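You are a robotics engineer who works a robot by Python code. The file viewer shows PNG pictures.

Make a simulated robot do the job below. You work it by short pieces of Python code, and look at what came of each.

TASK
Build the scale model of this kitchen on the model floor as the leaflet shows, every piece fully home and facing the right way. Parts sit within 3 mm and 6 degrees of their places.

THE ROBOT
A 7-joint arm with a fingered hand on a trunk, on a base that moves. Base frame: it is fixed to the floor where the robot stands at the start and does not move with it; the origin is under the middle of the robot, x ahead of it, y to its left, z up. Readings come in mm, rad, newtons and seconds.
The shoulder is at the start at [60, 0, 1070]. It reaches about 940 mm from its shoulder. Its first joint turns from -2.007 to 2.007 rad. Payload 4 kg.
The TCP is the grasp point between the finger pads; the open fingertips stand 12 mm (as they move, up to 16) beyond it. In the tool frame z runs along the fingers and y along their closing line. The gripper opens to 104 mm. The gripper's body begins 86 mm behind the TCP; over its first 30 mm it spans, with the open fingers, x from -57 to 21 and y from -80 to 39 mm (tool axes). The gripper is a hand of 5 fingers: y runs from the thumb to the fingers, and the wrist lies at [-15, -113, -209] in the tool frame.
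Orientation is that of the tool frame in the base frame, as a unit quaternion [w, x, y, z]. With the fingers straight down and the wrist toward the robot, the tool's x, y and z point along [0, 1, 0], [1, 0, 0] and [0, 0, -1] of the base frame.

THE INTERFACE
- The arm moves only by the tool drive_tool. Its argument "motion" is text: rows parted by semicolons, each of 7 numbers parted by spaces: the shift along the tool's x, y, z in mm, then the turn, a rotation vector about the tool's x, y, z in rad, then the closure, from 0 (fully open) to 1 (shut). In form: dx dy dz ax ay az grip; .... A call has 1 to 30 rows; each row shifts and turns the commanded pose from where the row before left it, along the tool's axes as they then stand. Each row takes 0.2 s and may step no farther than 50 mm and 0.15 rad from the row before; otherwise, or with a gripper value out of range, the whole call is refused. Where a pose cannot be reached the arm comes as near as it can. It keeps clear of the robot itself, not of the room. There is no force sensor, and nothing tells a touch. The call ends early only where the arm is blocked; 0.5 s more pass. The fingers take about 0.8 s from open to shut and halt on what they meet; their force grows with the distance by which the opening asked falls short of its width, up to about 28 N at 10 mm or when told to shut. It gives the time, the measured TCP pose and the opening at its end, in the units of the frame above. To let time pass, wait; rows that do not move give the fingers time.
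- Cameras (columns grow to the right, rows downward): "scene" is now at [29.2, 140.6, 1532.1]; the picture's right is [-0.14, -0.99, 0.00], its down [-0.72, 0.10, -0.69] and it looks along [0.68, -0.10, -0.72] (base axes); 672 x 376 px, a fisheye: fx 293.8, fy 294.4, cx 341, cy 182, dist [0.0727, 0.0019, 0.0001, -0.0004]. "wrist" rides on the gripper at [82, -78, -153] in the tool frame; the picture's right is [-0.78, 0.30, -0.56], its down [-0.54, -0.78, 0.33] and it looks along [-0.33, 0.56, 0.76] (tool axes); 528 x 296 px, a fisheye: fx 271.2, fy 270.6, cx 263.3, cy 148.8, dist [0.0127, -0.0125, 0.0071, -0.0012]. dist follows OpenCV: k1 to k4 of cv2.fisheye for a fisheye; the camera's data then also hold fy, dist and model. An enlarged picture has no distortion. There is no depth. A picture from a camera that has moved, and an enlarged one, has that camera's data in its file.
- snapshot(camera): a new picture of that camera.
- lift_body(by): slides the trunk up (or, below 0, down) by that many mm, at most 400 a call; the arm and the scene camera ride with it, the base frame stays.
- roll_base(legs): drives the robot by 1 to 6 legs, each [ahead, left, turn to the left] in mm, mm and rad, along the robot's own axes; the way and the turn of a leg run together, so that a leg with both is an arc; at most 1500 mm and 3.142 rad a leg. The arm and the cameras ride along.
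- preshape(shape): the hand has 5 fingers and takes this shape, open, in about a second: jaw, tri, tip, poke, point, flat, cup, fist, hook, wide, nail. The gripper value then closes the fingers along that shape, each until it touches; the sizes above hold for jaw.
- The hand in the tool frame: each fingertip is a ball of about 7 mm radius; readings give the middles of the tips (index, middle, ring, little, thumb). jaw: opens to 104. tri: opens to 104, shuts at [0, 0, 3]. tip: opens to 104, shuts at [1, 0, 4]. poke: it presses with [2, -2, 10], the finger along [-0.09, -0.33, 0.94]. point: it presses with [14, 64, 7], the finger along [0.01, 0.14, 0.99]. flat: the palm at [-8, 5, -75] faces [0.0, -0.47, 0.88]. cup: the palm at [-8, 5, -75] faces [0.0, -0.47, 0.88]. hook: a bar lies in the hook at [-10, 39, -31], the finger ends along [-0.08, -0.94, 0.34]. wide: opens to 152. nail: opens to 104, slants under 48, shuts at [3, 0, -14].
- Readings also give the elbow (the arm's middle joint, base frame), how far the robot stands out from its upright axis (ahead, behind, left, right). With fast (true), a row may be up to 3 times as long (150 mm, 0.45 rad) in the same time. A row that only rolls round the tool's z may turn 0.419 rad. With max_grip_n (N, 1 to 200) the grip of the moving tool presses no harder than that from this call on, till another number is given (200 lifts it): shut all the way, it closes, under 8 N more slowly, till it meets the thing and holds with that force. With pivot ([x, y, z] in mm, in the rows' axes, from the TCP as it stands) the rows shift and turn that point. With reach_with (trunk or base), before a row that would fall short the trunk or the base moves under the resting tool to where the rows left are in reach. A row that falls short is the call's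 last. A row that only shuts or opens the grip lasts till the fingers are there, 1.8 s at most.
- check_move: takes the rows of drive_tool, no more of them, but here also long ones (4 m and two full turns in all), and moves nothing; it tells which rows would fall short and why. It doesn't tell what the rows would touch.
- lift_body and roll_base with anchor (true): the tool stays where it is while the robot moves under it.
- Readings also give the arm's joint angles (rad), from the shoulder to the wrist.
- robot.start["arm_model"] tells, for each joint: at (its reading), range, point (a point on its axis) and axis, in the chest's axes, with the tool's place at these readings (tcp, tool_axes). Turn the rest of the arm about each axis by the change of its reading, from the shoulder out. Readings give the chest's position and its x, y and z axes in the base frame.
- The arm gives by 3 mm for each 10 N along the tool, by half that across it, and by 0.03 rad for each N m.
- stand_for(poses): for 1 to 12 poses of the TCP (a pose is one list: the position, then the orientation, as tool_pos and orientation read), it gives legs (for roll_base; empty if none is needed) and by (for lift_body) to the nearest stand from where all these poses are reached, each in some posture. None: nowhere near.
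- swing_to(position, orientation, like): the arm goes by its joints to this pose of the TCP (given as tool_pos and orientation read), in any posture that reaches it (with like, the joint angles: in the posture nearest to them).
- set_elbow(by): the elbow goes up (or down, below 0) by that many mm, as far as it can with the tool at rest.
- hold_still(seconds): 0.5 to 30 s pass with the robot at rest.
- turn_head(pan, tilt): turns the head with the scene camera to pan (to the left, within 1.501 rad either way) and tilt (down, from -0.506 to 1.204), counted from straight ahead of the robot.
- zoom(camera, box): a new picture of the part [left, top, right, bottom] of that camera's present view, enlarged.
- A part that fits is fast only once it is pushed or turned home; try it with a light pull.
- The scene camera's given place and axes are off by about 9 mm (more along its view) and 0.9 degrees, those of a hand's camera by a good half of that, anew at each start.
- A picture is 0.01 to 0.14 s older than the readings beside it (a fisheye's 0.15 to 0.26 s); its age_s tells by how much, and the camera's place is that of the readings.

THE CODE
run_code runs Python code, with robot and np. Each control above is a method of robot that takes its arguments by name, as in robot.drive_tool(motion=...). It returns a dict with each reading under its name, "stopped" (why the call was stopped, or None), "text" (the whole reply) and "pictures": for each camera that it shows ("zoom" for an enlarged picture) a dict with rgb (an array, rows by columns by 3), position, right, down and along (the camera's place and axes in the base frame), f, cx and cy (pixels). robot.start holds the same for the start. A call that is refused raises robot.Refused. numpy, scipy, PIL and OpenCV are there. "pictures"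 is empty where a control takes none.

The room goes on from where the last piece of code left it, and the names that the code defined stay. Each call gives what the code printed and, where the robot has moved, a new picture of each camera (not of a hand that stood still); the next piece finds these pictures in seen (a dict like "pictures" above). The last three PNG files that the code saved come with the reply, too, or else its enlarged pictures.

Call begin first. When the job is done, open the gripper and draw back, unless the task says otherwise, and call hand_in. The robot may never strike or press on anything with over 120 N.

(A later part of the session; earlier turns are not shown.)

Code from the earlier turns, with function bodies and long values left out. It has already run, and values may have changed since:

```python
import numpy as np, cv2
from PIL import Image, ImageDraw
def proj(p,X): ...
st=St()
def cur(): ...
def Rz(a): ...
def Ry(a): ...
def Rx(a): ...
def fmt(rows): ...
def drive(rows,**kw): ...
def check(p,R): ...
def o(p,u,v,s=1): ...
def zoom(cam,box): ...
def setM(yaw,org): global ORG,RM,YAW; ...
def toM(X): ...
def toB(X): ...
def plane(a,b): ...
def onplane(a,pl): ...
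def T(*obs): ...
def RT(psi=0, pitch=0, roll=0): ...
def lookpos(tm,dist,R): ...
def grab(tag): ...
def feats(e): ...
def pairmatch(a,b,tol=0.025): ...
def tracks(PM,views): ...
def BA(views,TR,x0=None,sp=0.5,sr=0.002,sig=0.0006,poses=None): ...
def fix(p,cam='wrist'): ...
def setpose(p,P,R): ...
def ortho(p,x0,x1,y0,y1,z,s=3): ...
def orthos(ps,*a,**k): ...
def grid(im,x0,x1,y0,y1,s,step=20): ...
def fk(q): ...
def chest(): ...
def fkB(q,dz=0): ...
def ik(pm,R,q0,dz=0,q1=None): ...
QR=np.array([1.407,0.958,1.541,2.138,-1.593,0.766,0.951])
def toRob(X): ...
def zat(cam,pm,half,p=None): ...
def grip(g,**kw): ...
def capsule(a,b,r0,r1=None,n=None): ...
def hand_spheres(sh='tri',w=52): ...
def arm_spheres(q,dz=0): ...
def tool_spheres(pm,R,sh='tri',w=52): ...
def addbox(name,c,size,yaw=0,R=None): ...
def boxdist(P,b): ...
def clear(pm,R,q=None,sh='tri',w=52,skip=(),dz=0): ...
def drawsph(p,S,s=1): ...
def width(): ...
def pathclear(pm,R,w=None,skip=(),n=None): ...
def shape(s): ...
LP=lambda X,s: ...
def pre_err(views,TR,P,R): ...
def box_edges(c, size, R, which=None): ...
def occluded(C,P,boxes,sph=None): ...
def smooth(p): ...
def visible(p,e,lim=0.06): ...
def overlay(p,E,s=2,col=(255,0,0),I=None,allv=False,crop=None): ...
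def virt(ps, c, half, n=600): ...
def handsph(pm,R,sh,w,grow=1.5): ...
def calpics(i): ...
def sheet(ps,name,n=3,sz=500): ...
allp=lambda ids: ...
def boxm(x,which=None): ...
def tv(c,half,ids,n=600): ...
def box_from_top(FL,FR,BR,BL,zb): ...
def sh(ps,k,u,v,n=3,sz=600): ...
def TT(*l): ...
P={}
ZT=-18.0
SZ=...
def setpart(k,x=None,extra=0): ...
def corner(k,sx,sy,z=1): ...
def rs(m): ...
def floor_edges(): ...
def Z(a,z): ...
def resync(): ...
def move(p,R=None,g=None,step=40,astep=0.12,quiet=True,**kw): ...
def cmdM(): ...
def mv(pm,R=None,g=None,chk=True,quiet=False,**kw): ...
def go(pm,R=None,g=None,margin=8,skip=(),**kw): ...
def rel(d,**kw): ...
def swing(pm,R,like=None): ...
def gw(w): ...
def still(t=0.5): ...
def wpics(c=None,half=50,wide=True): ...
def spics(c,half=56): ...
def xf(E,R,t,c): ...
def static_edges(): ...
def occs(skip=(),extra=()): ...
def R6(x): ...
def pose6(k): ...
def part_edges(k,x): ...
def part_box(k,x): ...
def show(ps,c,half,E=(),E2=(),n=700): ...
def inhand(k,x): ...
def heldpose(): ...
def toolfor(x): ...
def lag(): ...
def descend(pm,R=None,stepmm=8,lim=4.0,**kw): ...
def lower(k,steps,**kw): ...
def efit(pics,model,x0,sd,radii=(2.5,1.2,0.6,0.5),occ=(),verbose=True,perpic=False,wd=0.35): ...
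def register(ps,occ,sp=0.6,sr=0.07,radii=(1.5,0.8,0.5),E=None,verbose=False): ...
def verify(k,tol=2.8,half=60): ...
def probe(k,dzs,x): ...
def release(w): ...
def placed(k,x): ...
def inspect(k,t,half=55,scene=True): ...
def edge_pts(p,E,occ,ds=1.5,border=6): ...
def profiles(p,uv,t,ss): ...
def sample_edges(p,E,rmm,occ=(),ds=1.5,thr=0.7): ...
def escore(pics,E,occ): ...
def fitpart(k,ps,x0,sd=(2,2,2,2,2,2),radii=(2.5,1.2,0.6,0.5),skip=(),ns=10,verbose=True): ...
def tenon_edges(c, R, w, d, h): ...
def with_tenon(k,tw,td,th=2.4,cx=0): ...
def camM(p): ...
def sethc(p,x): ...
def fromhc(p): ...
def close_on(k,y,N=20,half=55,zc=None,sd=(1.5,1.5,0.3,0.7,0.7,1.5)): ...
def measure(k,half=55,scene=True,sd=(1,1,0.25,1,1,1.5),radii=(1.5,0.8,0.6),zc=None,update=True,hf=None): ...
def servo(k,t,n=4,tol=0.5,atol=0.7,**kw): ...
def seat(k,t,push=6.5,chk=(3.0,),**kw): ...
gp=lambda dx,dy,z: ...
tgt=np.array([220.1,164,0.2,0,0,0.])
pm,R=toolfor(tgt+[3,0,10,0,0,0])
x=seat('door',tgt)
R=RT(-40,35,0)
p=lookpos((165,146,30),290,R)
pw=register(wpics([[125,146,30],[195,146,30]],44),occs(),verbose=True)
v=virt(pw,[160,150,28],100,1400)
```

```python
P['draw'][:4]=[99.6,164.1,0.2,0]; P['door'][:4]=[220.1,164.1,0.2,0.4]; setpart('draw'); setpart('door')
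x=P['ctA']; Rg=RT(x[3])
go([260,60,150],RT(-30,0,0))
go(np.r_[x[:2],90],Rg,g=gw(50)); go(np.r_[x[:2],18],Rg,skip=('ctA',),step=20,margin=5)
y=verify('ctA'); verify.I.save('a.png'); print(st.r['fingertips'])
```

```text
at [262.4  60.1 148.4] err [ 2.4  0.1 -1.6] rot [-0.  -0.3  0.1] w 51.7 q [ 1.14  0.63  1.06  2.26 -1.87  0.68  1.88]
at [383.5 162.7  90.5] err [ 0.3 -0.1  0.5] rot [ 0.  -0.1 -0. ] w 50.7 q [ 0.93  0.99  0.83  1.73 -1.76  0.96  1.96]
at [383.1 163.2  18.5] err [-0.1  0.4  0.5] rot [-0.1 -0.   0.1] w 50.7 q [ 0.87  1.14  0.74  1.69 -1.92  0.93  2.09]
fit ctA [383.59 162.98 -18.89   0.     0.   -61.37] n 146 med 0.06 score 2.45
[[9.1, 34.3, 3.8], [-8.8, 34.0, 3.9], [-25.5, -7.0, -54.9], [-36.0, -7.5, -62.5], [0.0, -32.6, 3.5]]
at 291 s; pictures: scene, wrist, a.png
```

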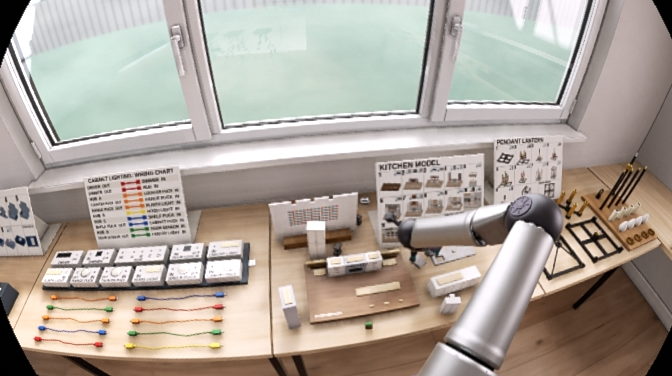

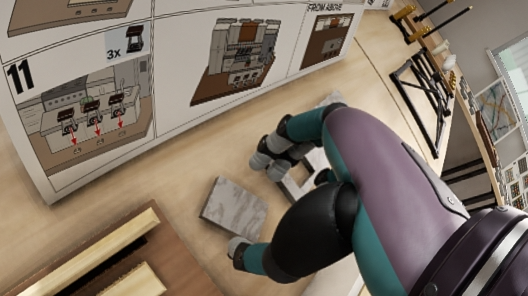

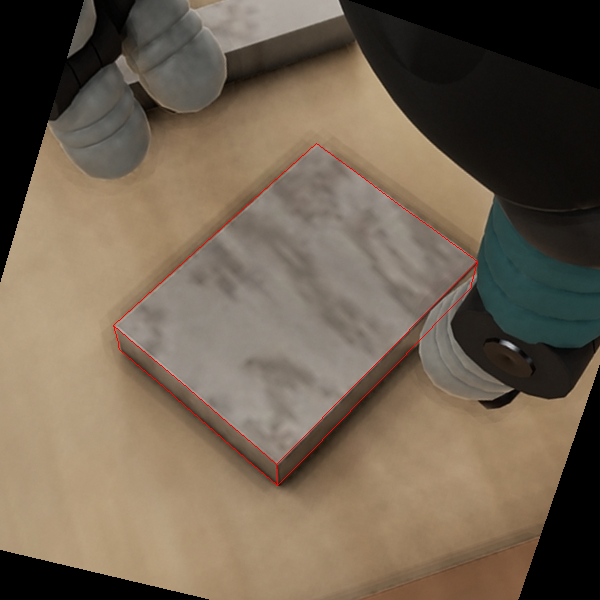

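```python
descend(np.r_[y[:2],-3])
for i in range(7):
    rel([0,0,-1],quiet=True,chk=False); print(cmdM()[2],toM(cur()[0])[2].round(1),lag()[2].round(1),np.array(st.r['fingertips'])[[0,1,4],2])
    if lag()[2]>2: break
```

```text
down at [385.03 163.34  -4.97] lag [ 1.44  0.36 -1.97]
-4.0 -3.5 0.5 [3.8 3.9 3.5]
-5.0 -3.7 1.3 [3.8 3.9 3.5]
-6.0 -3.9 2.1 [4.3 3.9 3.5]
at 294 s; pictures: scene, wrist
```

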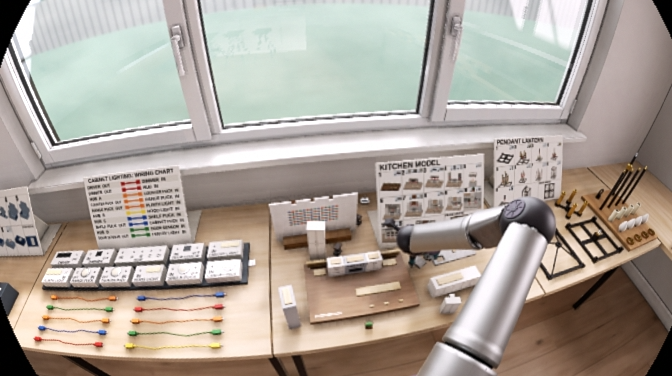

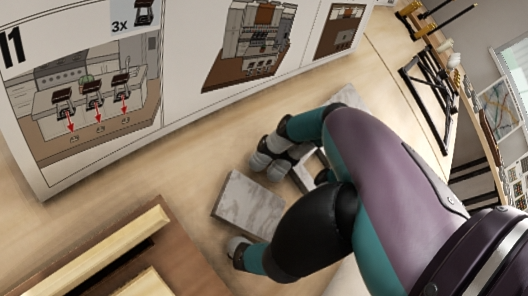

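```python
pa=wpics(np.r_[y[:2],-12],60,wide=False); pb=spics(np.r_[y[:2],-12])
print(toM(pa[0]['position']))
for i in range(2):
    rel([0,0,-1],quiet=True,chk=False); print(cmdM()[2],toM(cur()[0])[2].round(1),lag()[2].round(1),np.array(st.r['fingertips'])[[0,1,4],2])
pc=wpics(np.r_[y[:2],-12],60,wide=False); print(toM(pc[0]['position']))
sheet([pa[0],pc[0],virt(pb,np.r_[y[:2],-8],60)],'a.png',3,600)
```

```text
[284.08 198.66 151.13]
-7.0 -4.8 2.2 [4.3 3.9 3.5]
-8.0 -4.3 3.7 [4.3 4.4 2.4]
[283.69 198.79 151.22]
at 295 s; pictures: scene, wrist, a.png
```

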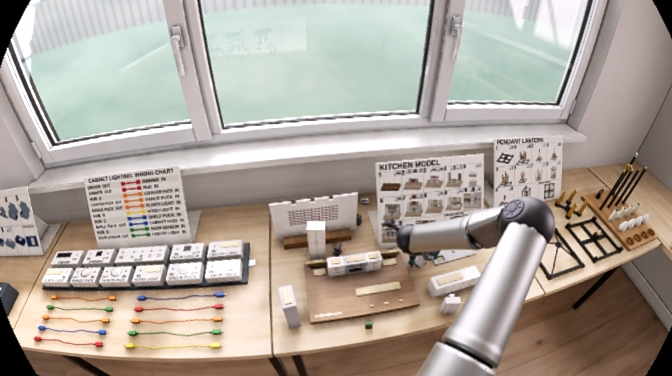

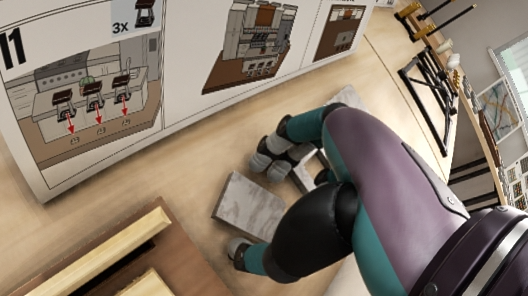

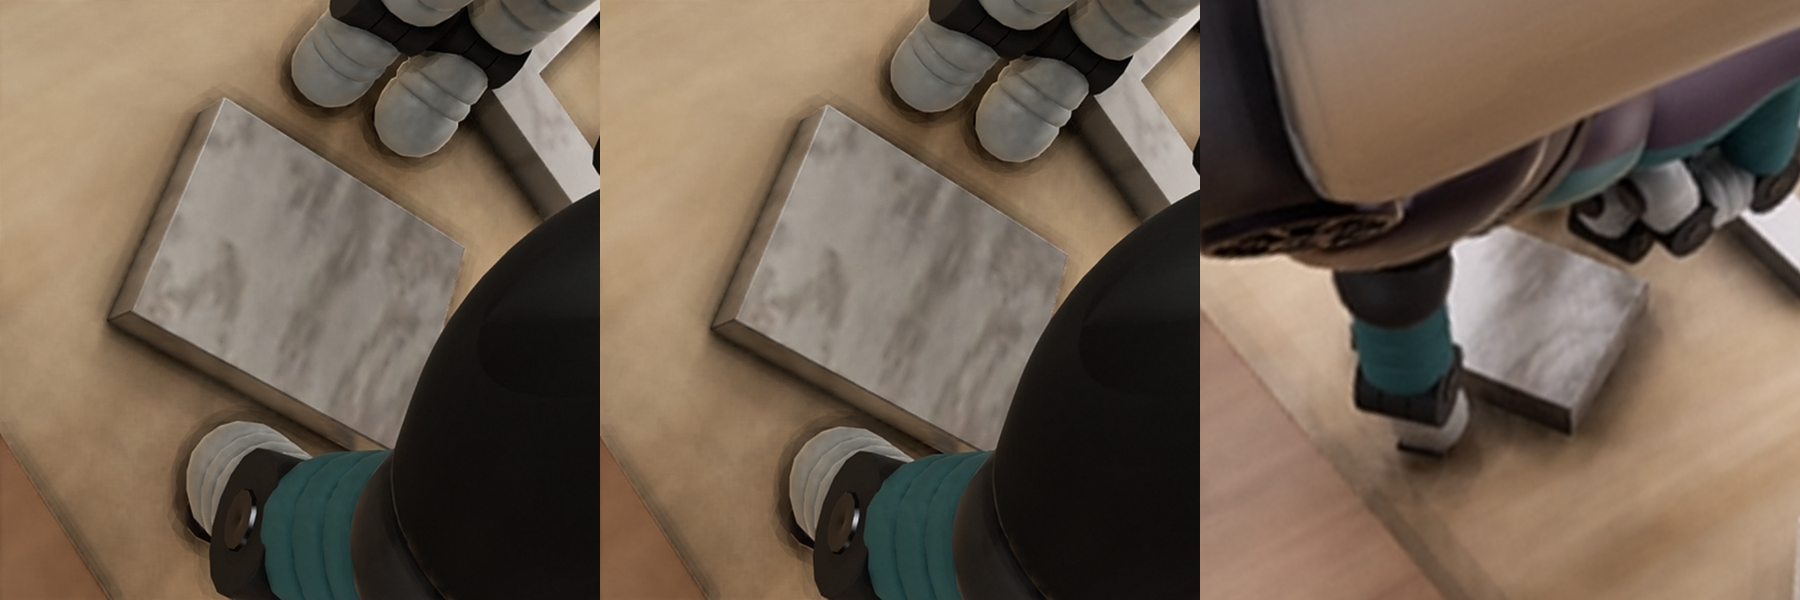

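```python
rel([0,0,3],quiet=True,chk=False)
y[2]=ZT
xd=close_on('ctA',y,N=10,half=50)
rel([0,0,12],step=4); still()
ps=wpics(heldpose()[:3],50,wide=False); x0=fromhc(ps[0]); print(x0); x=fitpart('ctA',ps,x0); print(width())
sheet([close_on.I,show(ps,x[:3],48,part_edges('ctA',x),n=600)],'a.png',2,600)
```

```text
w 30.9 [[8.9, 19.5, 5.2], [-7.8, 20.8, 4.0], [-25.7, -7.6, -55.8], [-36.0, -7.5, -62.5], [0.1, -27.6, 3.2]]
fit ctA [381.57 161.94 -18.17  -0.43   0.13 -59.79] n 111 med 0.06 score 2.52
at [382.3 165.3   6.4] err [-1.3  2.3 -0.6] rot [-0.1 -0.1  0.1] w 29.0 q [ 0.85  1.17  0.71  1.67 -1.94  0.92  2.11]
[381.43 162.1   -7.44  -0.72   0.07 -59.92]
fit ctA [382.36 162.06  -6.84  -1.33  -1.19 -60.61] n 87 med 0.02 score 2.61
29.0
at 300 s; pictures: scene, wrist, a.png
```

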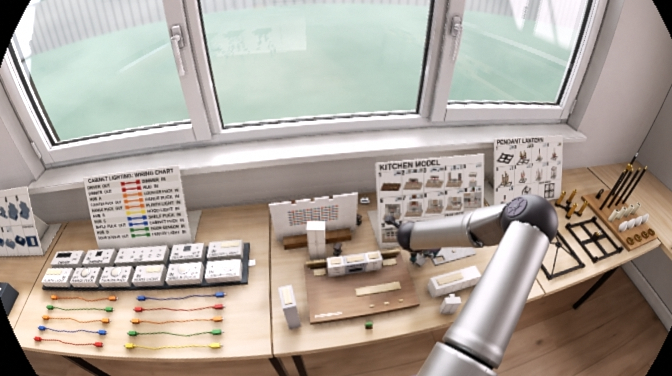

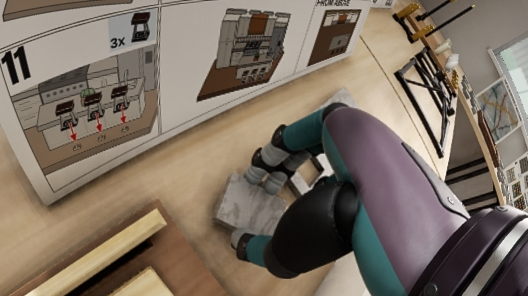

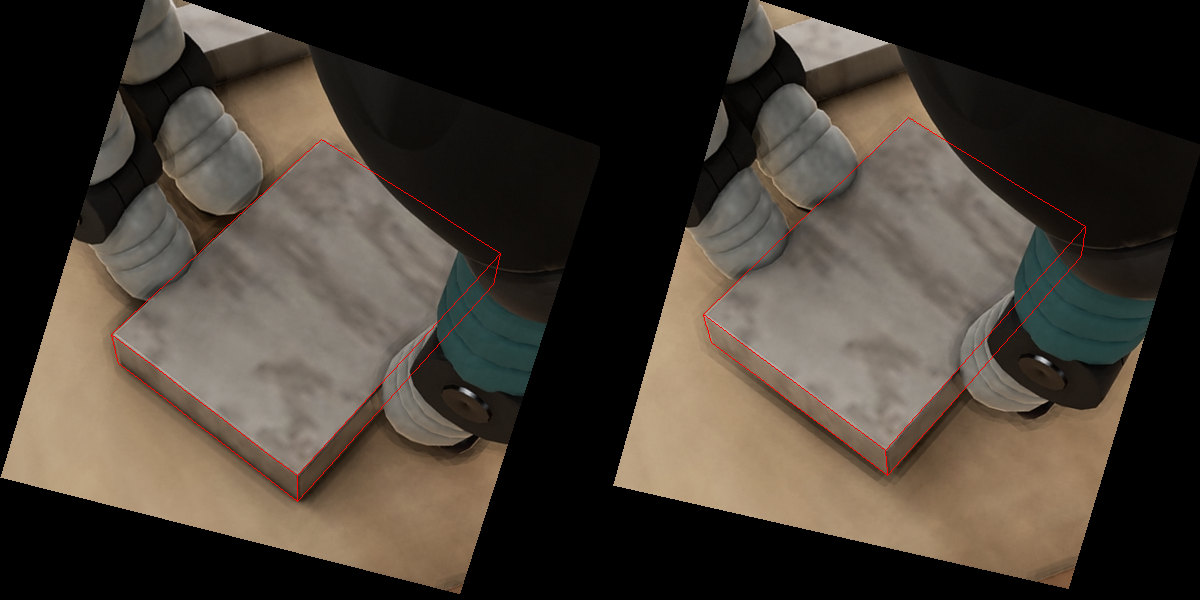

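```python
still(4); ps=wpics(heldpose()[:3],50,wide=False); x2=fitpart('ctA',ps,x,(1,1,1,1,1,1)); print(width())
assert np.linalg.norm(x2[:3]-x[:3])<1.5
sethc(ps[0],x2); inhand('ctA',x2)
rel([0,0,30],step=10)
tgt=np.array([99.6,164.1,52.2,0,0,0.])
pm,R=toolfor(np.array([300,110,80,0,0,-30.])); go(pm,R,step=25)
pm,R=toolfor(tgt+[0,-20,30,0,0,0]); go(pm,R,step=25)
pm,R=toolfor(tgt+[0,0,12,0,0,0]); go(pm,R,step=10,margin=3); still()
x=measure('ctA',half=50,scene=2,sd=(1.5,1.5,0.6,1.5,1.5,2)); print(heldpose())
```

```text
fit ctA [382.17 162.35  -6.92  -1.35  -1.14 -60.36] n 88 med 0.02 score 2.55
28.6
at [384.6 165.   34.8] err [ 1.   2.  -2.2] rot [-0.1 -0.1  0.1] w 28.6 q [ 0.88  1.1   0.76  1.7  -1.88  0.93  2.05]
at [299.4 111.7  92.9] err [-1.6  0.8 -1. ] rot [-0.   0.  -0.2] w 28.6 q [ 1.03  0.86  0.86  2.08 -2.12  0.68  1.97]
at [ 99.1 145.5  96.8] err [-1.   0.2  0.7] rot [0.1 0.1 0.1] w 28.2 q [ 0.68  0.92  0.94  2.04 -2.11  0.64  1.78]
at [ 99.5 166.7  77.7] err [-0.5  1.4 -0.4] rot [0.  0.1 0.1] w 7.0 q [ 0.65  0.99  0.9   1.96 -2.15  0.64  1.77]
meas [101.73 164.82  62.66  -0.88  -2.35  -1.43] moved in hand [ 0.86  1.92 -1.45 -0.95 -2.61 -1.63] n 114 med 0.13
[ 99.6 164.1  64.2  -0.    0.   -0. ]
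at 310 s; pictures: scene, wrist, a.png
```

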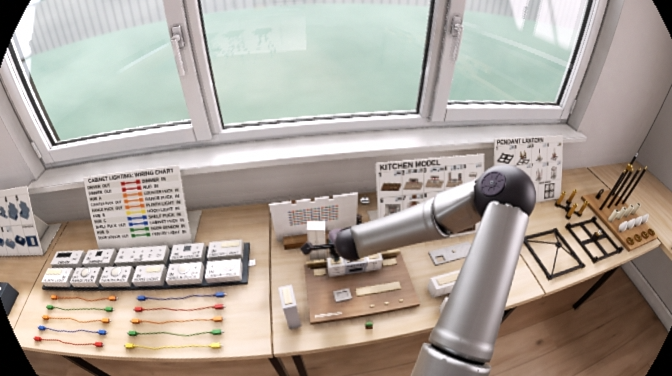

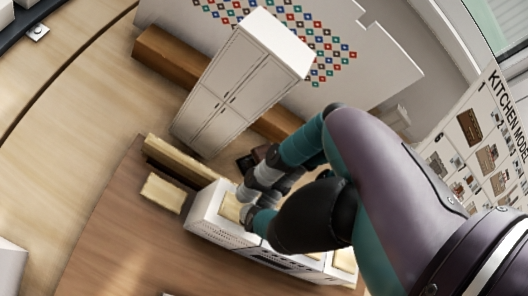

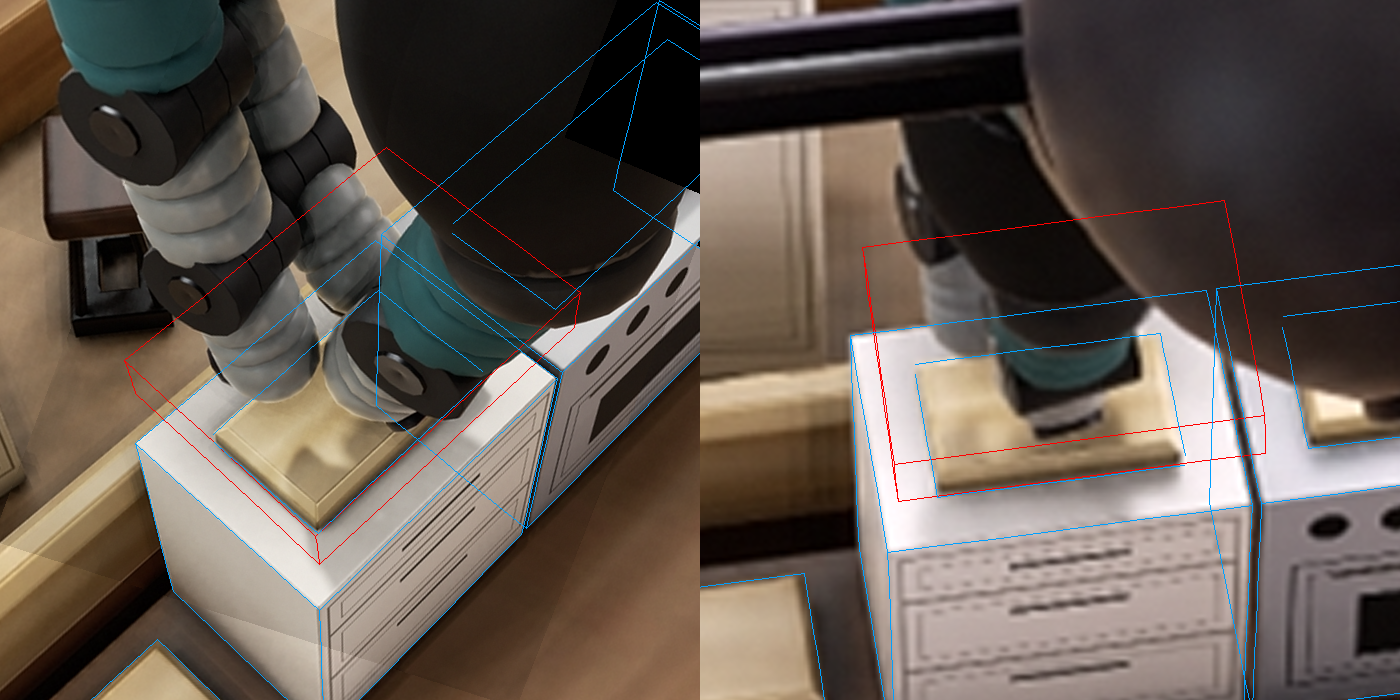

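```python
st.hold=None
rel([0,0,40]); grip(gw(60))
R=RT(0); p=lookpos((105,70,0),260,R); go(p,R); still()
pw=register(wpics([105,70,0],44),occs(),verbose=True); pb=register(spics([105,70,0]),occs(),sp=3,sr=0.2,radii=(3,1.5,0.8))
v1=virt(pw,[105,70,0],50,700); v2=virt(pb,[105,70,0],50,700); sheet([v1,v2],'a.png',2,700)
```

```text
at [ 98.2 165.7 118.3] err [-1.8  0.4  0.2] rot [0.  0.1 0.1] w 0.2 q [ 0.67  0.87  0.94  1.98 -1.97  0.6   1.67]
at [202.8  54.7  86.2] err [ 3.8  2.9 -2.6] rot [0.2 0.3 0.1] w 59.9 q [ 1.11  0.87  0.96  2.3  -2.4   0.53  1.81]
reg [-0.34 -0.32  0.29 -0.03 -0.03  0.04] n 852 med 0.09
at 314 s; pictures: scene, wrist, a.png
```

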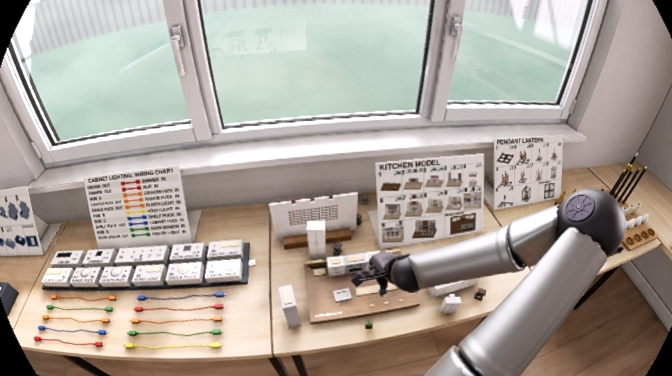

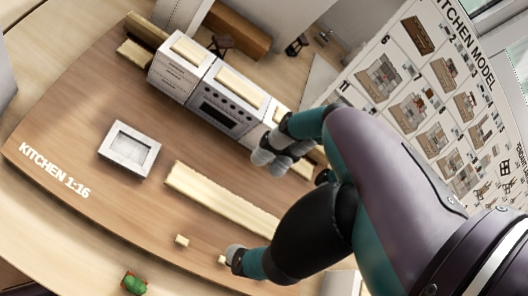

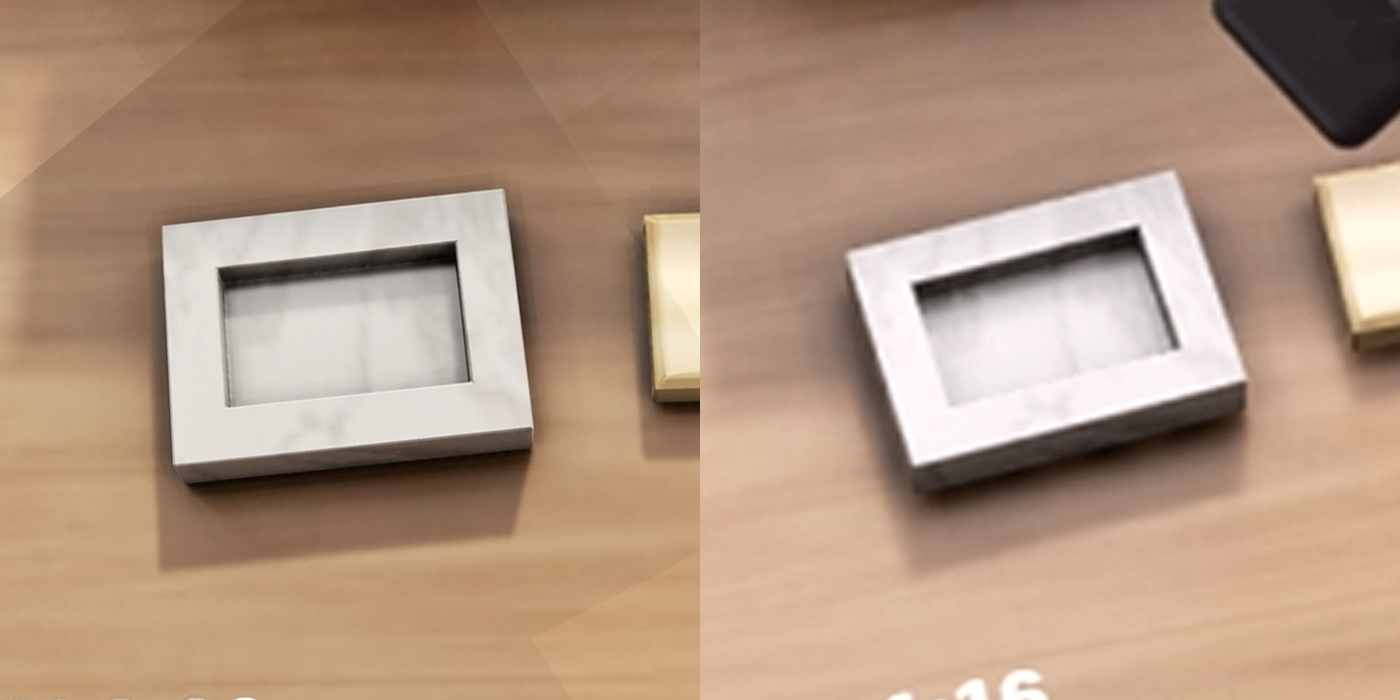

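```python
c=[Z(o(v1,u,v),8.6) for u,v in [(174,465),(532,428),(503,189),(163,226)]]
P['ctA']=box_from_top(*c,0); x=fitpart('ctA',pw,np.r_[P['ctA'][:2],0,0,0,P['ctA'][3]],(1,1,0.2,0,0,1)); setpart('ctA',np.r_[x[:2],0,x[5],SZ['ctA']])
print('recess',box_from_top(*[Z(o(v1,u,v),8.6) for u,v in [(227,406),(471,381),(457,241),(218,268)]],0))
print(toM(pb[0]['position']))
go([180,30,250],RT(10))
R=RT(75,0,0)@Ry(40); go([60,-20,450],R); still()
print((RM.T@R)[:,0], (toM(pb[0]['position'])-[60,-20,450])/np.linalg.norm(toM(pb[0]['position'])-[60,-20,450]))
def toolview(half=45,n=700):
    ps=spics(toM(cur()[0]+cur()[1]@[0,0,-12]),56); p=ps[0]; R=cur()[1]; s=n/(2*half)
    yy,zz_=np.meshgrid(np.linspace(-half,half,n),np.linspace(-half-15,half-15,n)); G=cur()[0]+np.stack([0*yy,yy,zz_],-1).reshape(-1,3)@R.T
    uv=proj(p,G).reshape(n,n,2).astype(np.float32); I=Image.fromarray(cv2.remap(p['rgb'],uv[...,0],uv[...,1],cv2.INTER_CUBIC)); d=ImageDraw.Draw(I,'RGBA')
    for t in range(-60,61,10): d.line([((t+half)*s,0),((t+half)*s,n)],fill=(0,0,255,70 if t else 200)); d.line([(0,(t+half+15)*s),(n,(t+half+15)*s)],fill=(0,0,255,70 if t else 200))
    for f in np.array(st.r['fingertips'])[[0,4]]:
        u,v=(f[1]+half)*s,(f[2]+half+15)*s; d.ellipse([u-7*s,v-7*s,u+7*s,v+7*s],outline=(255,0,0))
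    return I
ims=[]
for sh_,w in (('tip',46),('tip',33),('nail',46),('nail',33)):
    if st.sh!=sh_: shape(sh_)
    grip(gw(w)); still(); ims.append(toolview()); print(sh_,width(),st.r['fingertips'])
sheet(ims,'a.png',2,700)
```

```text
fit ctA [104.52  70.9   -0.47   0.     0.     4.72] n 520 med 0.07 score 3.68
recess [104.77  70.78   0.     4.79  33.69  20.72   8.6 ]
[  17.28 -360.81  807.2 ]
at [181.8  30.3 251. ] err [1.8 0.3 1. ] rot [-0.2 -0.1  0.1] w 59.9 q [ 0.63 -0.01  0.38  2.27 -2.4  -0.36  2.11]
at [ 62.2 -17.8 448.8] err [ 2.2  2.2 -1.2] rot [-0.1  0.1  0.2] w 59.9 q [ 0.55  0.29  0.5   1.51 -2.47 -1.79  2.08]
[-0.2  -0.74  0.64] [-0.09 -0.69  0.72]
tip 45.9 [[0.5, 30.4, 3.7], [-9.4, -3.8, -47.2], [-25.0, -7.1, -54.5], [-35.6, -8.1, -61.4], [0.0, -31.2, 2.9]]
tip 31.7 [[0.4, 23.7, 3.9], [-9.4, -3.8, -47.2], [-25.0, -7.1, -54.5], [-35.8, -7.9, -60.7], [-0.2, -23.9, 3.8]]
nail 44.5 [[1.1, 29.9, -13.2], [-9.4, -3.8, -47.2], [-25.2, -6.6, -56.0], [-36.9, -8.3, -61.7], [0.7, -30.6, -15.7]]
nail 33.7 [[1.8, 23.8, -14.1], [-9.4, -3.8, -47.2], [-25.2, -6.6, -56.0], [-37.0, -7.5, -61.0], [1.9, -24.2, -14.4]]
at 330 s; pictures: scene, wrist, a.png
```

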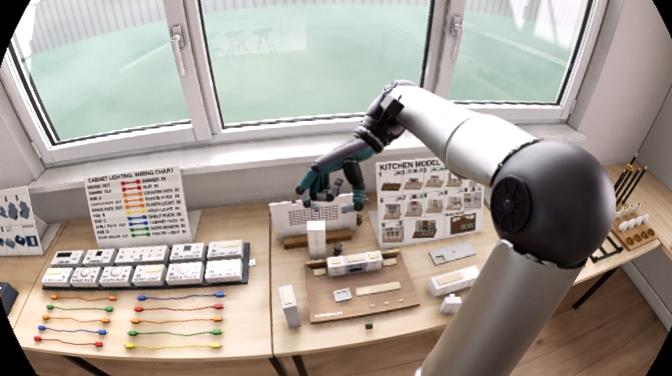

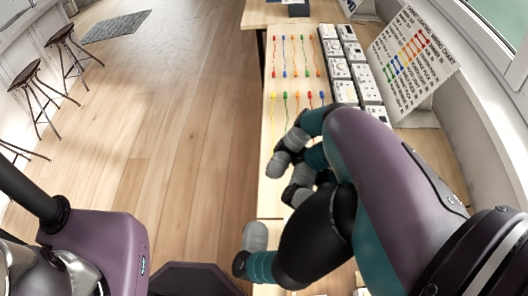

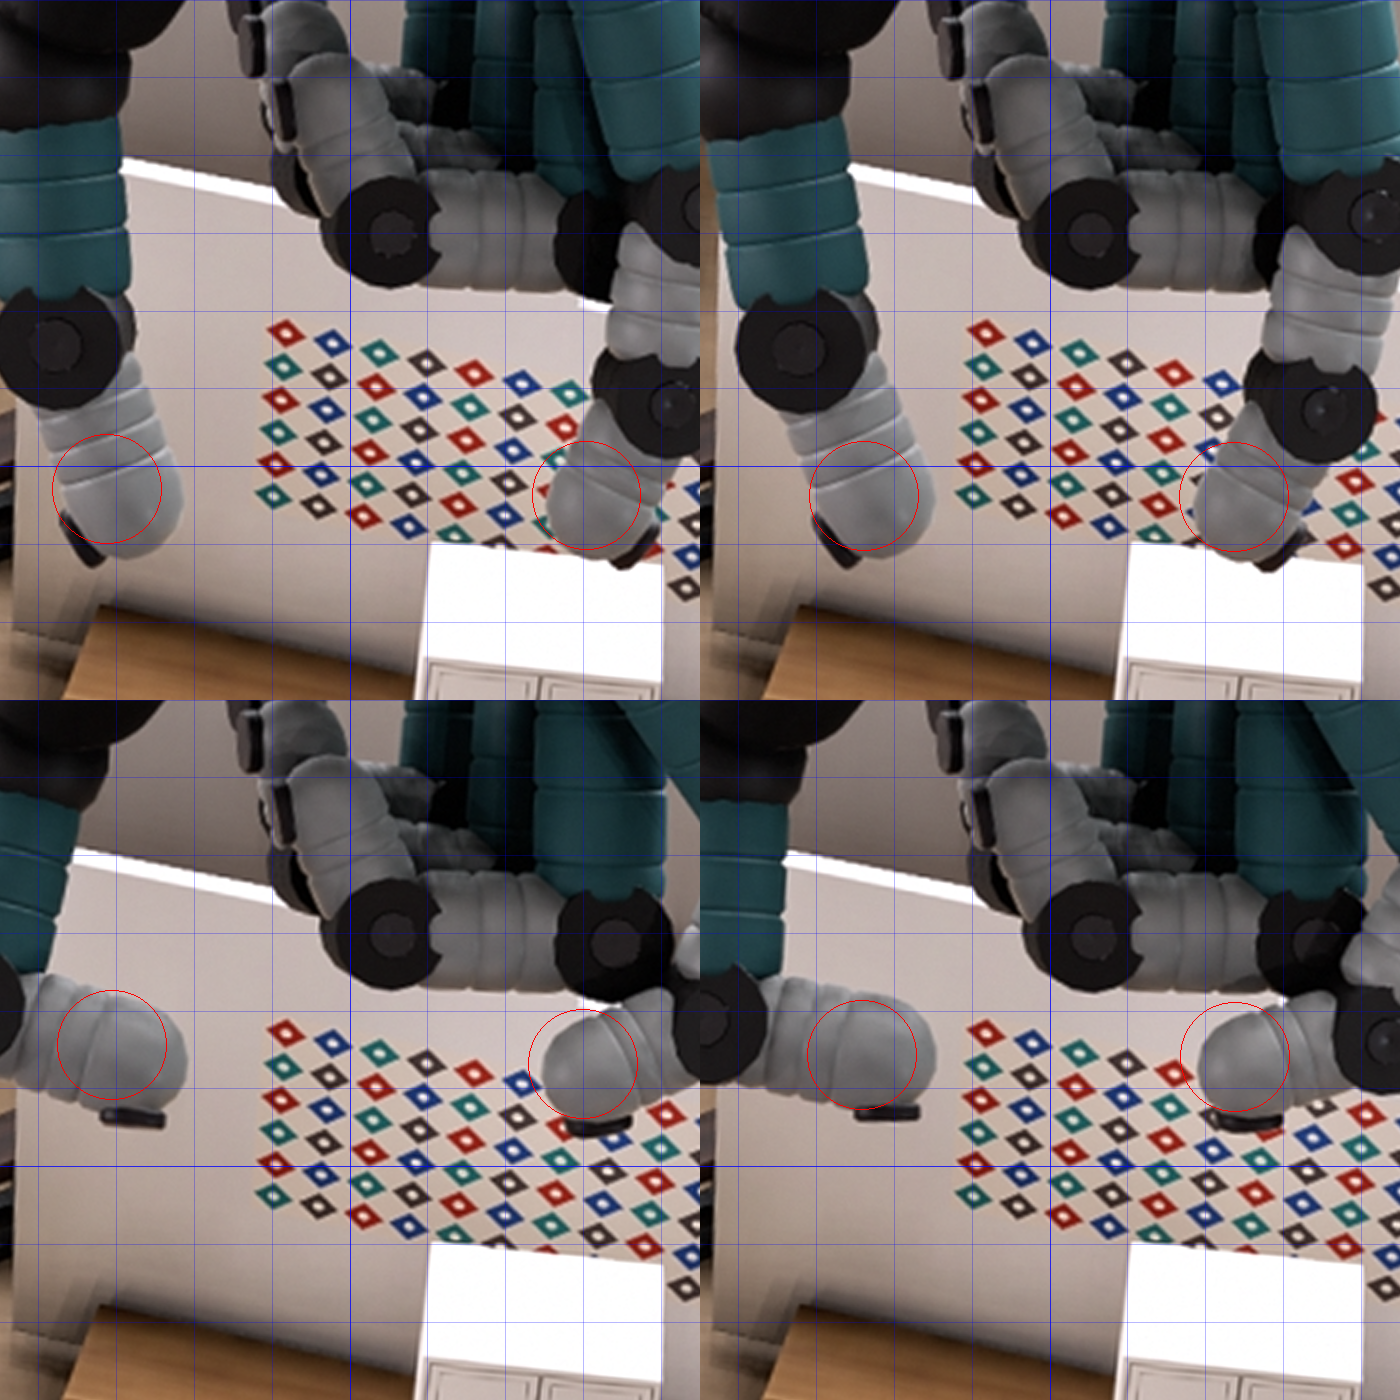

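```python
grip(gw(46)); x=P['ctA']; Rg=RT(x[3])
go([100,40,300],RT(30)); 
q,e=ik((104,70,150),Rg,QR); print(q); swing((104,70,220),Rg,q)
go(np.r_[x[:2],20],Rg,skip=('ctA','floor'),step=25)
y=verify('ctA')
def touch(zs,lim=1.8):
    l0=[]
    for z in zs:
        mv(np.r_[cmdM()[:2],z],quiet=True,chk=False,step=2); l=lag()[2]; print('z %.1f lag %.1f'%(z,l),end=' | '); l0.append(l)
        if l>lim+ (np.median(l0[:3]) if len(l0)>3 else 0.5): break
    print()
descend(np.r_[y[:2],2]); touch(np.arange(1,-10,-1))
pa=wpics(np.r_[y[:2],5],60,wide=False); pb=spics(np.r_[y[:2],5]); sheet([pa[0],virt(pb,np.r_[y[:2],5],60)],'a.png',2,700)
```

```text
at [ 99.1  40.6 300. ] err [-0.9  0.6  0. ] rot [ 0.  0. -0.] w 46.3 q [ 0.54 -0.05  0.44  2.14 -2.46 -0.59  2.08]
[ 1.05  1.08  1.42  2.26 -1.96  0.93  1.42]
swung [103.52  70.29 219.73] [ 1.16  0.88  1.61  2.21 -1.63  0.89  1.25] [ 399.66 -223.48  555.63]
at [105.3  69.9  18.6] err [ 0.8 -1.  -1.4] rot [-0.3 -0.2 -0.2] w 46.3 q [ 0.9   1.34  1.05  2.21 -2.47  0.94  1.68]
fit ctA [104.21  71.52  -0.5    0.     0.     4.7 ] n 141 med 0.07 score 3.03
down at [105.04  71.75   1.33] lag [ 0.84  0.23 -0.67]
z 1.0 lag 0.0 | z 0.0 lag 1.7 | z -1.0 lag -0.2 | z -2.0 lag 0.7 | z -3.0 lag 0.0 | z -4.0 lag 0.7 | z -5.0 lag 0.9 | z -6.0 lag 2.4 |
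at 344 s; pictures: scene, wrist, a.png
```

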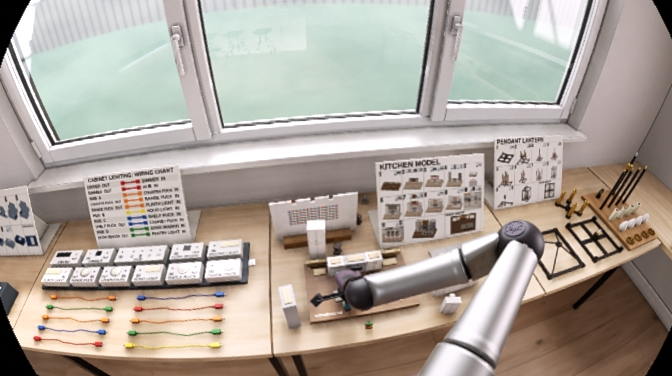

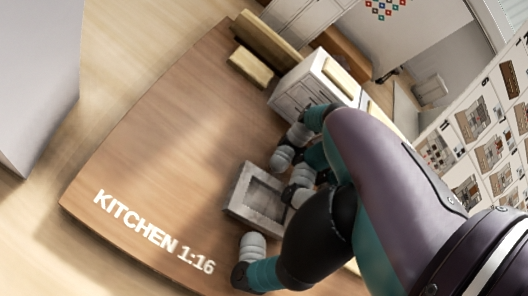

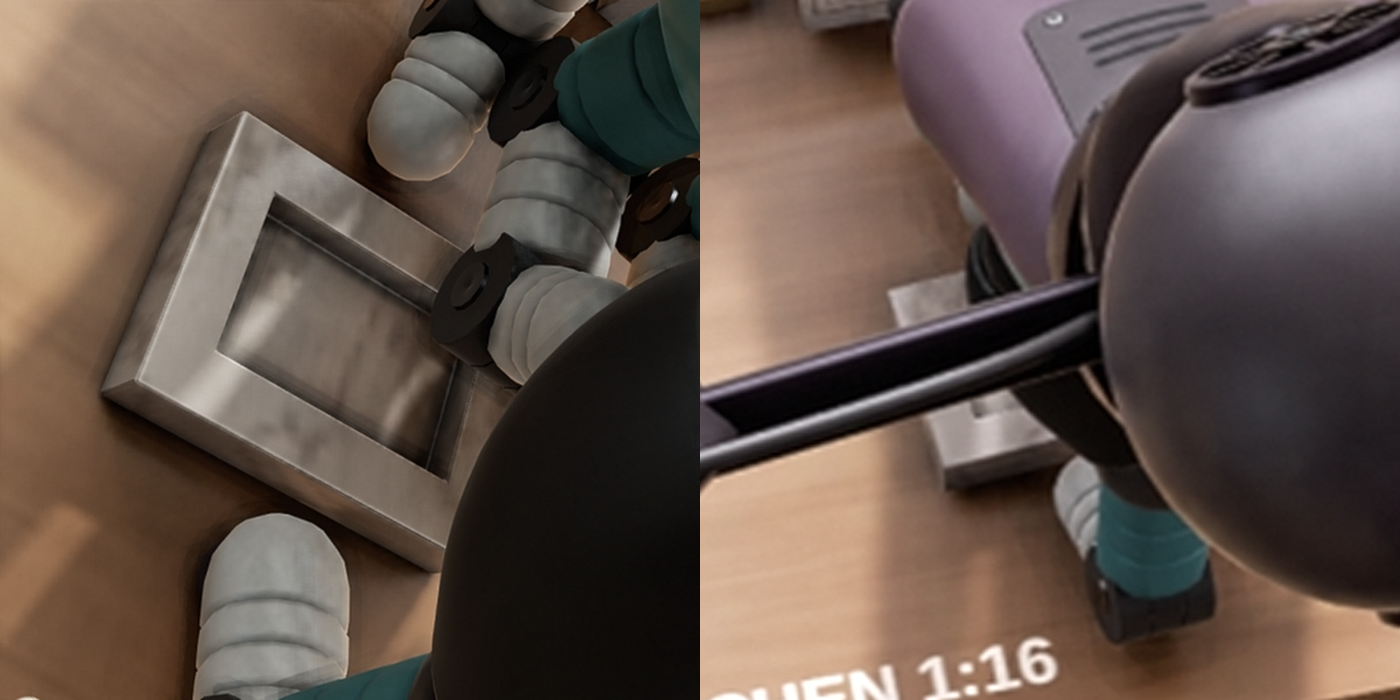

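```python
y[2]=0
xd=close_on('ctA',y,N=5,half=50)
rel([0,0,10],step=4); 
def watch(k,n=3,t=3,half=50):
    for i in range(n):
        still(t); ps=wpics(heldpose()[:3],half,wide=False); x=fitpart(k,ps,fromhc(ps[0]),(1,1,0.7,2,2,2),ns=4); print('  w',width(),np.array(st.r['fingertips'])[[0,1,4]].tolist()); sethc(ps[0],x)
    watch.I=show(ps,x[:3],48,part_edges(k,x),n=600); return x
x=watch('ctA',4); sheet([close_on.I,watch.I],'a.png',2,600)
```

```text
w 32.2 [[1.7, 22.5, -13.2], [-8.9, -3.7, -50.9], [-25.1, -7.3, -60.5], [-36.8, -7.6, -66.0], [1.8, -24.5, -14.6]]
fit ctA [105.23  69.37   0.28  -0.71  -0.62   4.56] n 99 med 0.03 score 2.79
at [105.5  70.8   3.4] err [ 1.3 -0.7 -0.6] rot [-0.3 -0.2 -0.2] w 30.7 q [ 0.89  1.38  1.02  2.19 -2.52  0.95  1.69]
fit ctA [104.38  69.8    9.45  -1.74  -0.56   3.84] n 103 med 0.02 score 3.09
  w 30.7 [[2.0, 22.4, -12.1], [-9.3, -2.4, -57.4], [1.6, -24.2, -14.8]]
fit ctA [104.35  69.73   9.58  -1.83  -0.63   3.82] n 103 med 0.02 score 3.14
  w 30.7 [[2.0, 22.4, -12.1], [-9.3, -2.4, -57.4], [1.6, -24.2, -14.8]]
fit ctA [104.55  69.1    9.34  -0.75  -0.93   4.56] n 101 med 0.02 score 3.24
  w 30.3 [[2.7, 22.2, -13.3], [-9.3, -2.4, -57.4], [0.9, -24.9, -14.6]]
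fit ctA [104.61  69.22   9.15  -0.61  -0.9    4.61] n 102 med 0.02 score 3.16
  w 30.3 [[2.7, 22.2, -13.3], [-9.3, -2.4, -57.4], [0.9, -24.9, -14.6]]
at 359 s; pictures: scene, wrist, a.png
```

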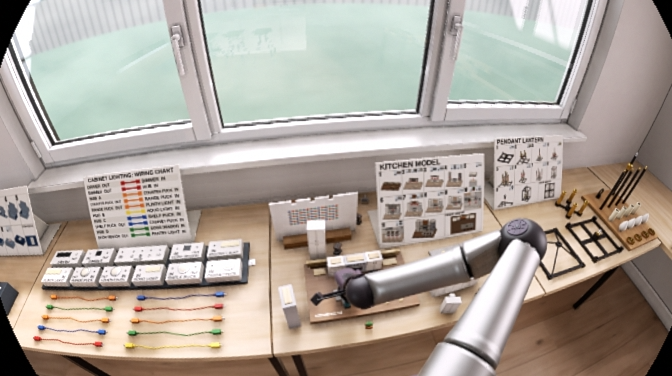

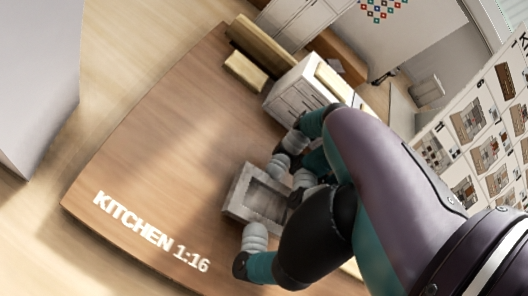

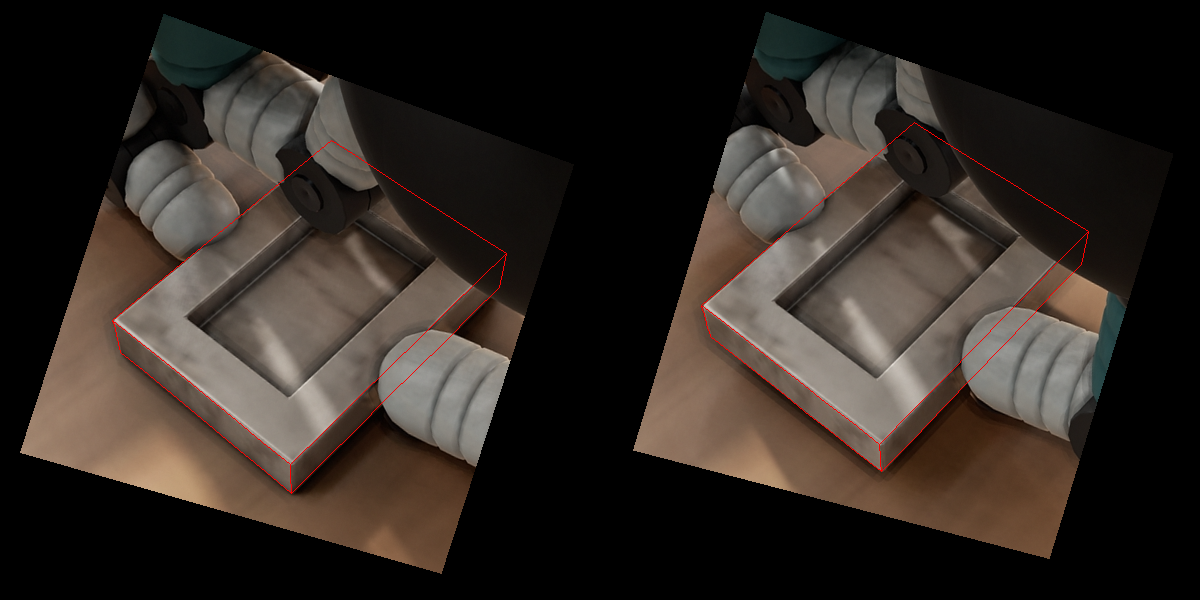

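```python
inhand('ctA',x)
addbox('itenon',[217.5,73.3,3.4],[140.4,28.2,6.8])
pm,R=toolfor(np.array([120,73.3,14,0,0,0.])); go(pm,R,step=10,margin=0,skip=('floor',))
pm,R=toolfor(np.array([215,73.3,13,0,0,0.])); go(pm,R,step=12,margin=0,skip=('floor','itenon')); still()
x=measure('ctA',half=50,scene=False); inhand('ctA',x)
pm,R=toolfor(np.array([215,73.3,6.6,0,0,0.])); mv(pm,R,step=2); still()
x=measure('ctA',half=50,scene=False)
grip(gw(46)); still(); rel([0,0,35],step=8); st.hold=None
setpart('ctA',[215,73.3,6.8,0,*SZ['ctA']]); y=verify('ctA'); verify.I.save('b.png')
```

```text
at [118.6  75.    9.2] err [-1.1 -0.7  0.4] rot [-0.2  0.   0.1] w 31.4 q [ 0.93  1.38  1.03  2.19 -2.51  0.96  1.73]
at [214.9  74.4   8.6] err [ 0.2 -1.3  0.8] rot [-0.3  0.   0.1] w 31.4 q [ 1.17  1.29  0.97  2.16 -2.54  0.7   1.6 ]
meas [216.06  75.6   14.07  -0.73   0.84   0.79] moved in hand [-0.14  0.89  0.16 -0.72  0.77  0.5 ] n 102 med 0.03
at [214.3  74.6   2. ] err [0.6 1.1 1.6] rot [-0.2  0.1  0. ] w 31.8 q [ 1.17  1.33  0.96  2.17 -2.59  0.75  1.62]
meas [215.28  73.05   6.86  -0.66   0.04  -0.6 ] moved in hand [ 0.33  0.74  0.03 -0.63 -0.27 -0.37] n 100 med 0.09
at [215.8  73.   35.2] err [ 2.  -0.4 -0.2] rot [-0.2  0.1 -0.1] w 45.8 q [ 1.19  1.22  1.02  2.21 -2.48  0.72  1.6 ]
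fit ctA [214.58  74.59   6.81   0.     0.    -0.44] n 143 med 0.08 score 2.94
at 368 s; pictures: scene, wrist, a.png, b.png
```

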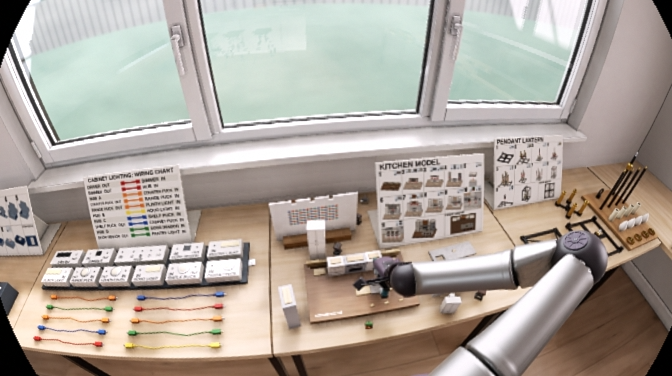

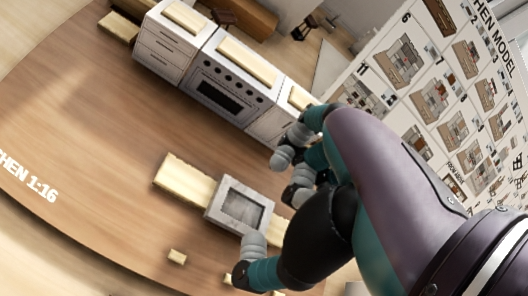

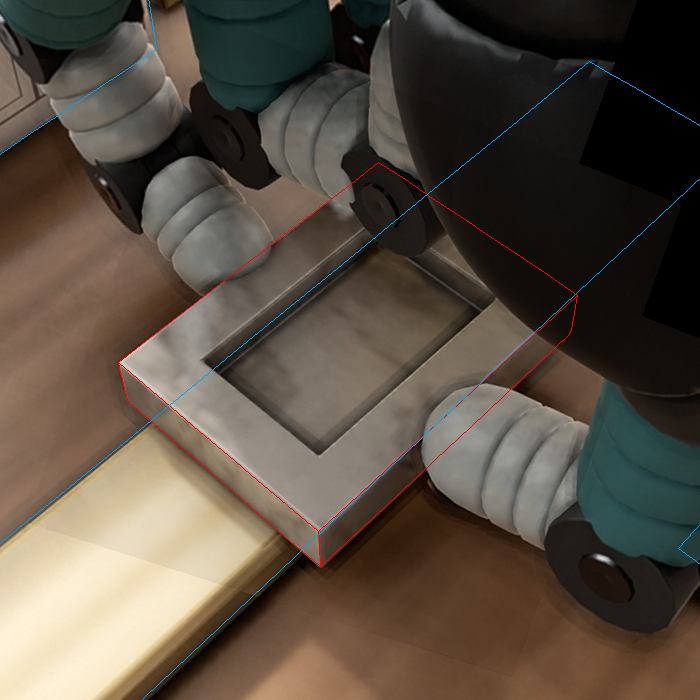

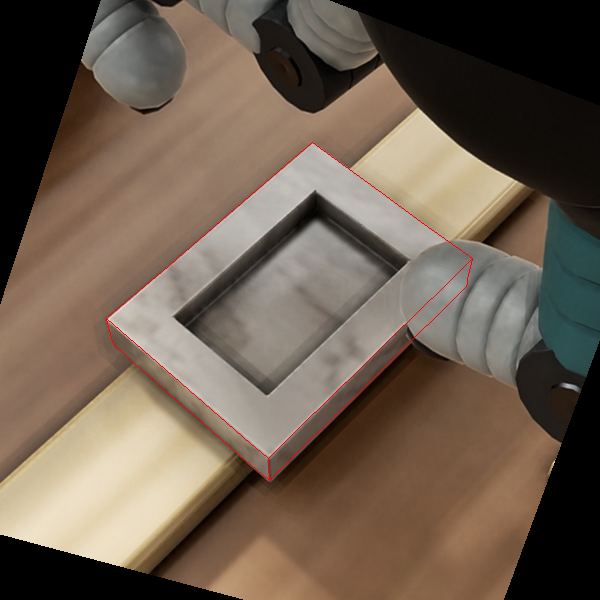

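```python
rel([0,0,60]); shape('tip'); grip(gw(48))
GP=np.array([0.3,0,3.7])
def tcp_for(c,R,gp=GP): return np.array(c,float)-RM.T@R@gp
c=np.array([214.6,74.2,10.8]); q=np.array(st.r['joint angles'])
for cc,ro in ((c,-45),([100,73,24.5],45),([100,73,24.5],-50),([220,164,56.5],40)):
    R=RT(0,0,ro); qq,e=ik(tcp_for(cc,R),R,q); print(ro,qq,round(e,3),clear(tcp_for(cc,R),R,qq,'tip',48,skip=('ctA',))[:4])
R=RT(0,0,-45); print(check(toB(tcp_for(c+[0,0,60],R)),R))
```

```text
at [213.7  72.3  95.1] err [-0.  -1.1 -0.3] rot [-0.2  0.1 -0.1] w 45.8 q [ 1.22  0.99  1.11  2.25 -2.24  0.62  1.55]
-45 [ 0.49  1.28  0.75  2.1  -2.37  1.52  1.61] 0.0 [(3.6, 'fing', 'floor'), (4.3, 'thumb', 'floor'), (9.5, 'thumb', 'itenon'), (11.0, 'fing', 'itenon')]
45 [ 1.35  1.62  1.02  2.07 -2.34  0.17  1.52] 0.0 [(9.7, 'curl', 'itenon'), (16.5, 'curl', 'floor'), (16.9, 'fing', 'floor'), (17.6, 'thumb', 'floor')]
-50 [ 0.13  1.32  0.82  1.93 -2.09  1.7   1.61] 0.0 [(-13.8, 'wrist', 'fridge'), (-9.1, 'cam', 'fridge'), (10.7, 'palm', 'fridge'), (17.3, 'fing', 'floor')]
40 [ 1.08  1.18  0.74  1.71 -2.37 -0.34  1.89] 0.0 [(5.7, 'fing', 'door'), (5.9, 'thumb', 'door'), (12.4, 'curl', 'door'), (21.3, 'fing', 'oven')]
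every row is in reach
fingertips at the last pose, as now bent (base frame): [[710.0, -49.0, 808.0], [670.0, -29.0, 850.0], [668.0, -35.0, 867.0], [668.0, -39.0, 879.0], [649.0, -64.0, 808.0]]
at 372 s; pictures: scene, wrist
```

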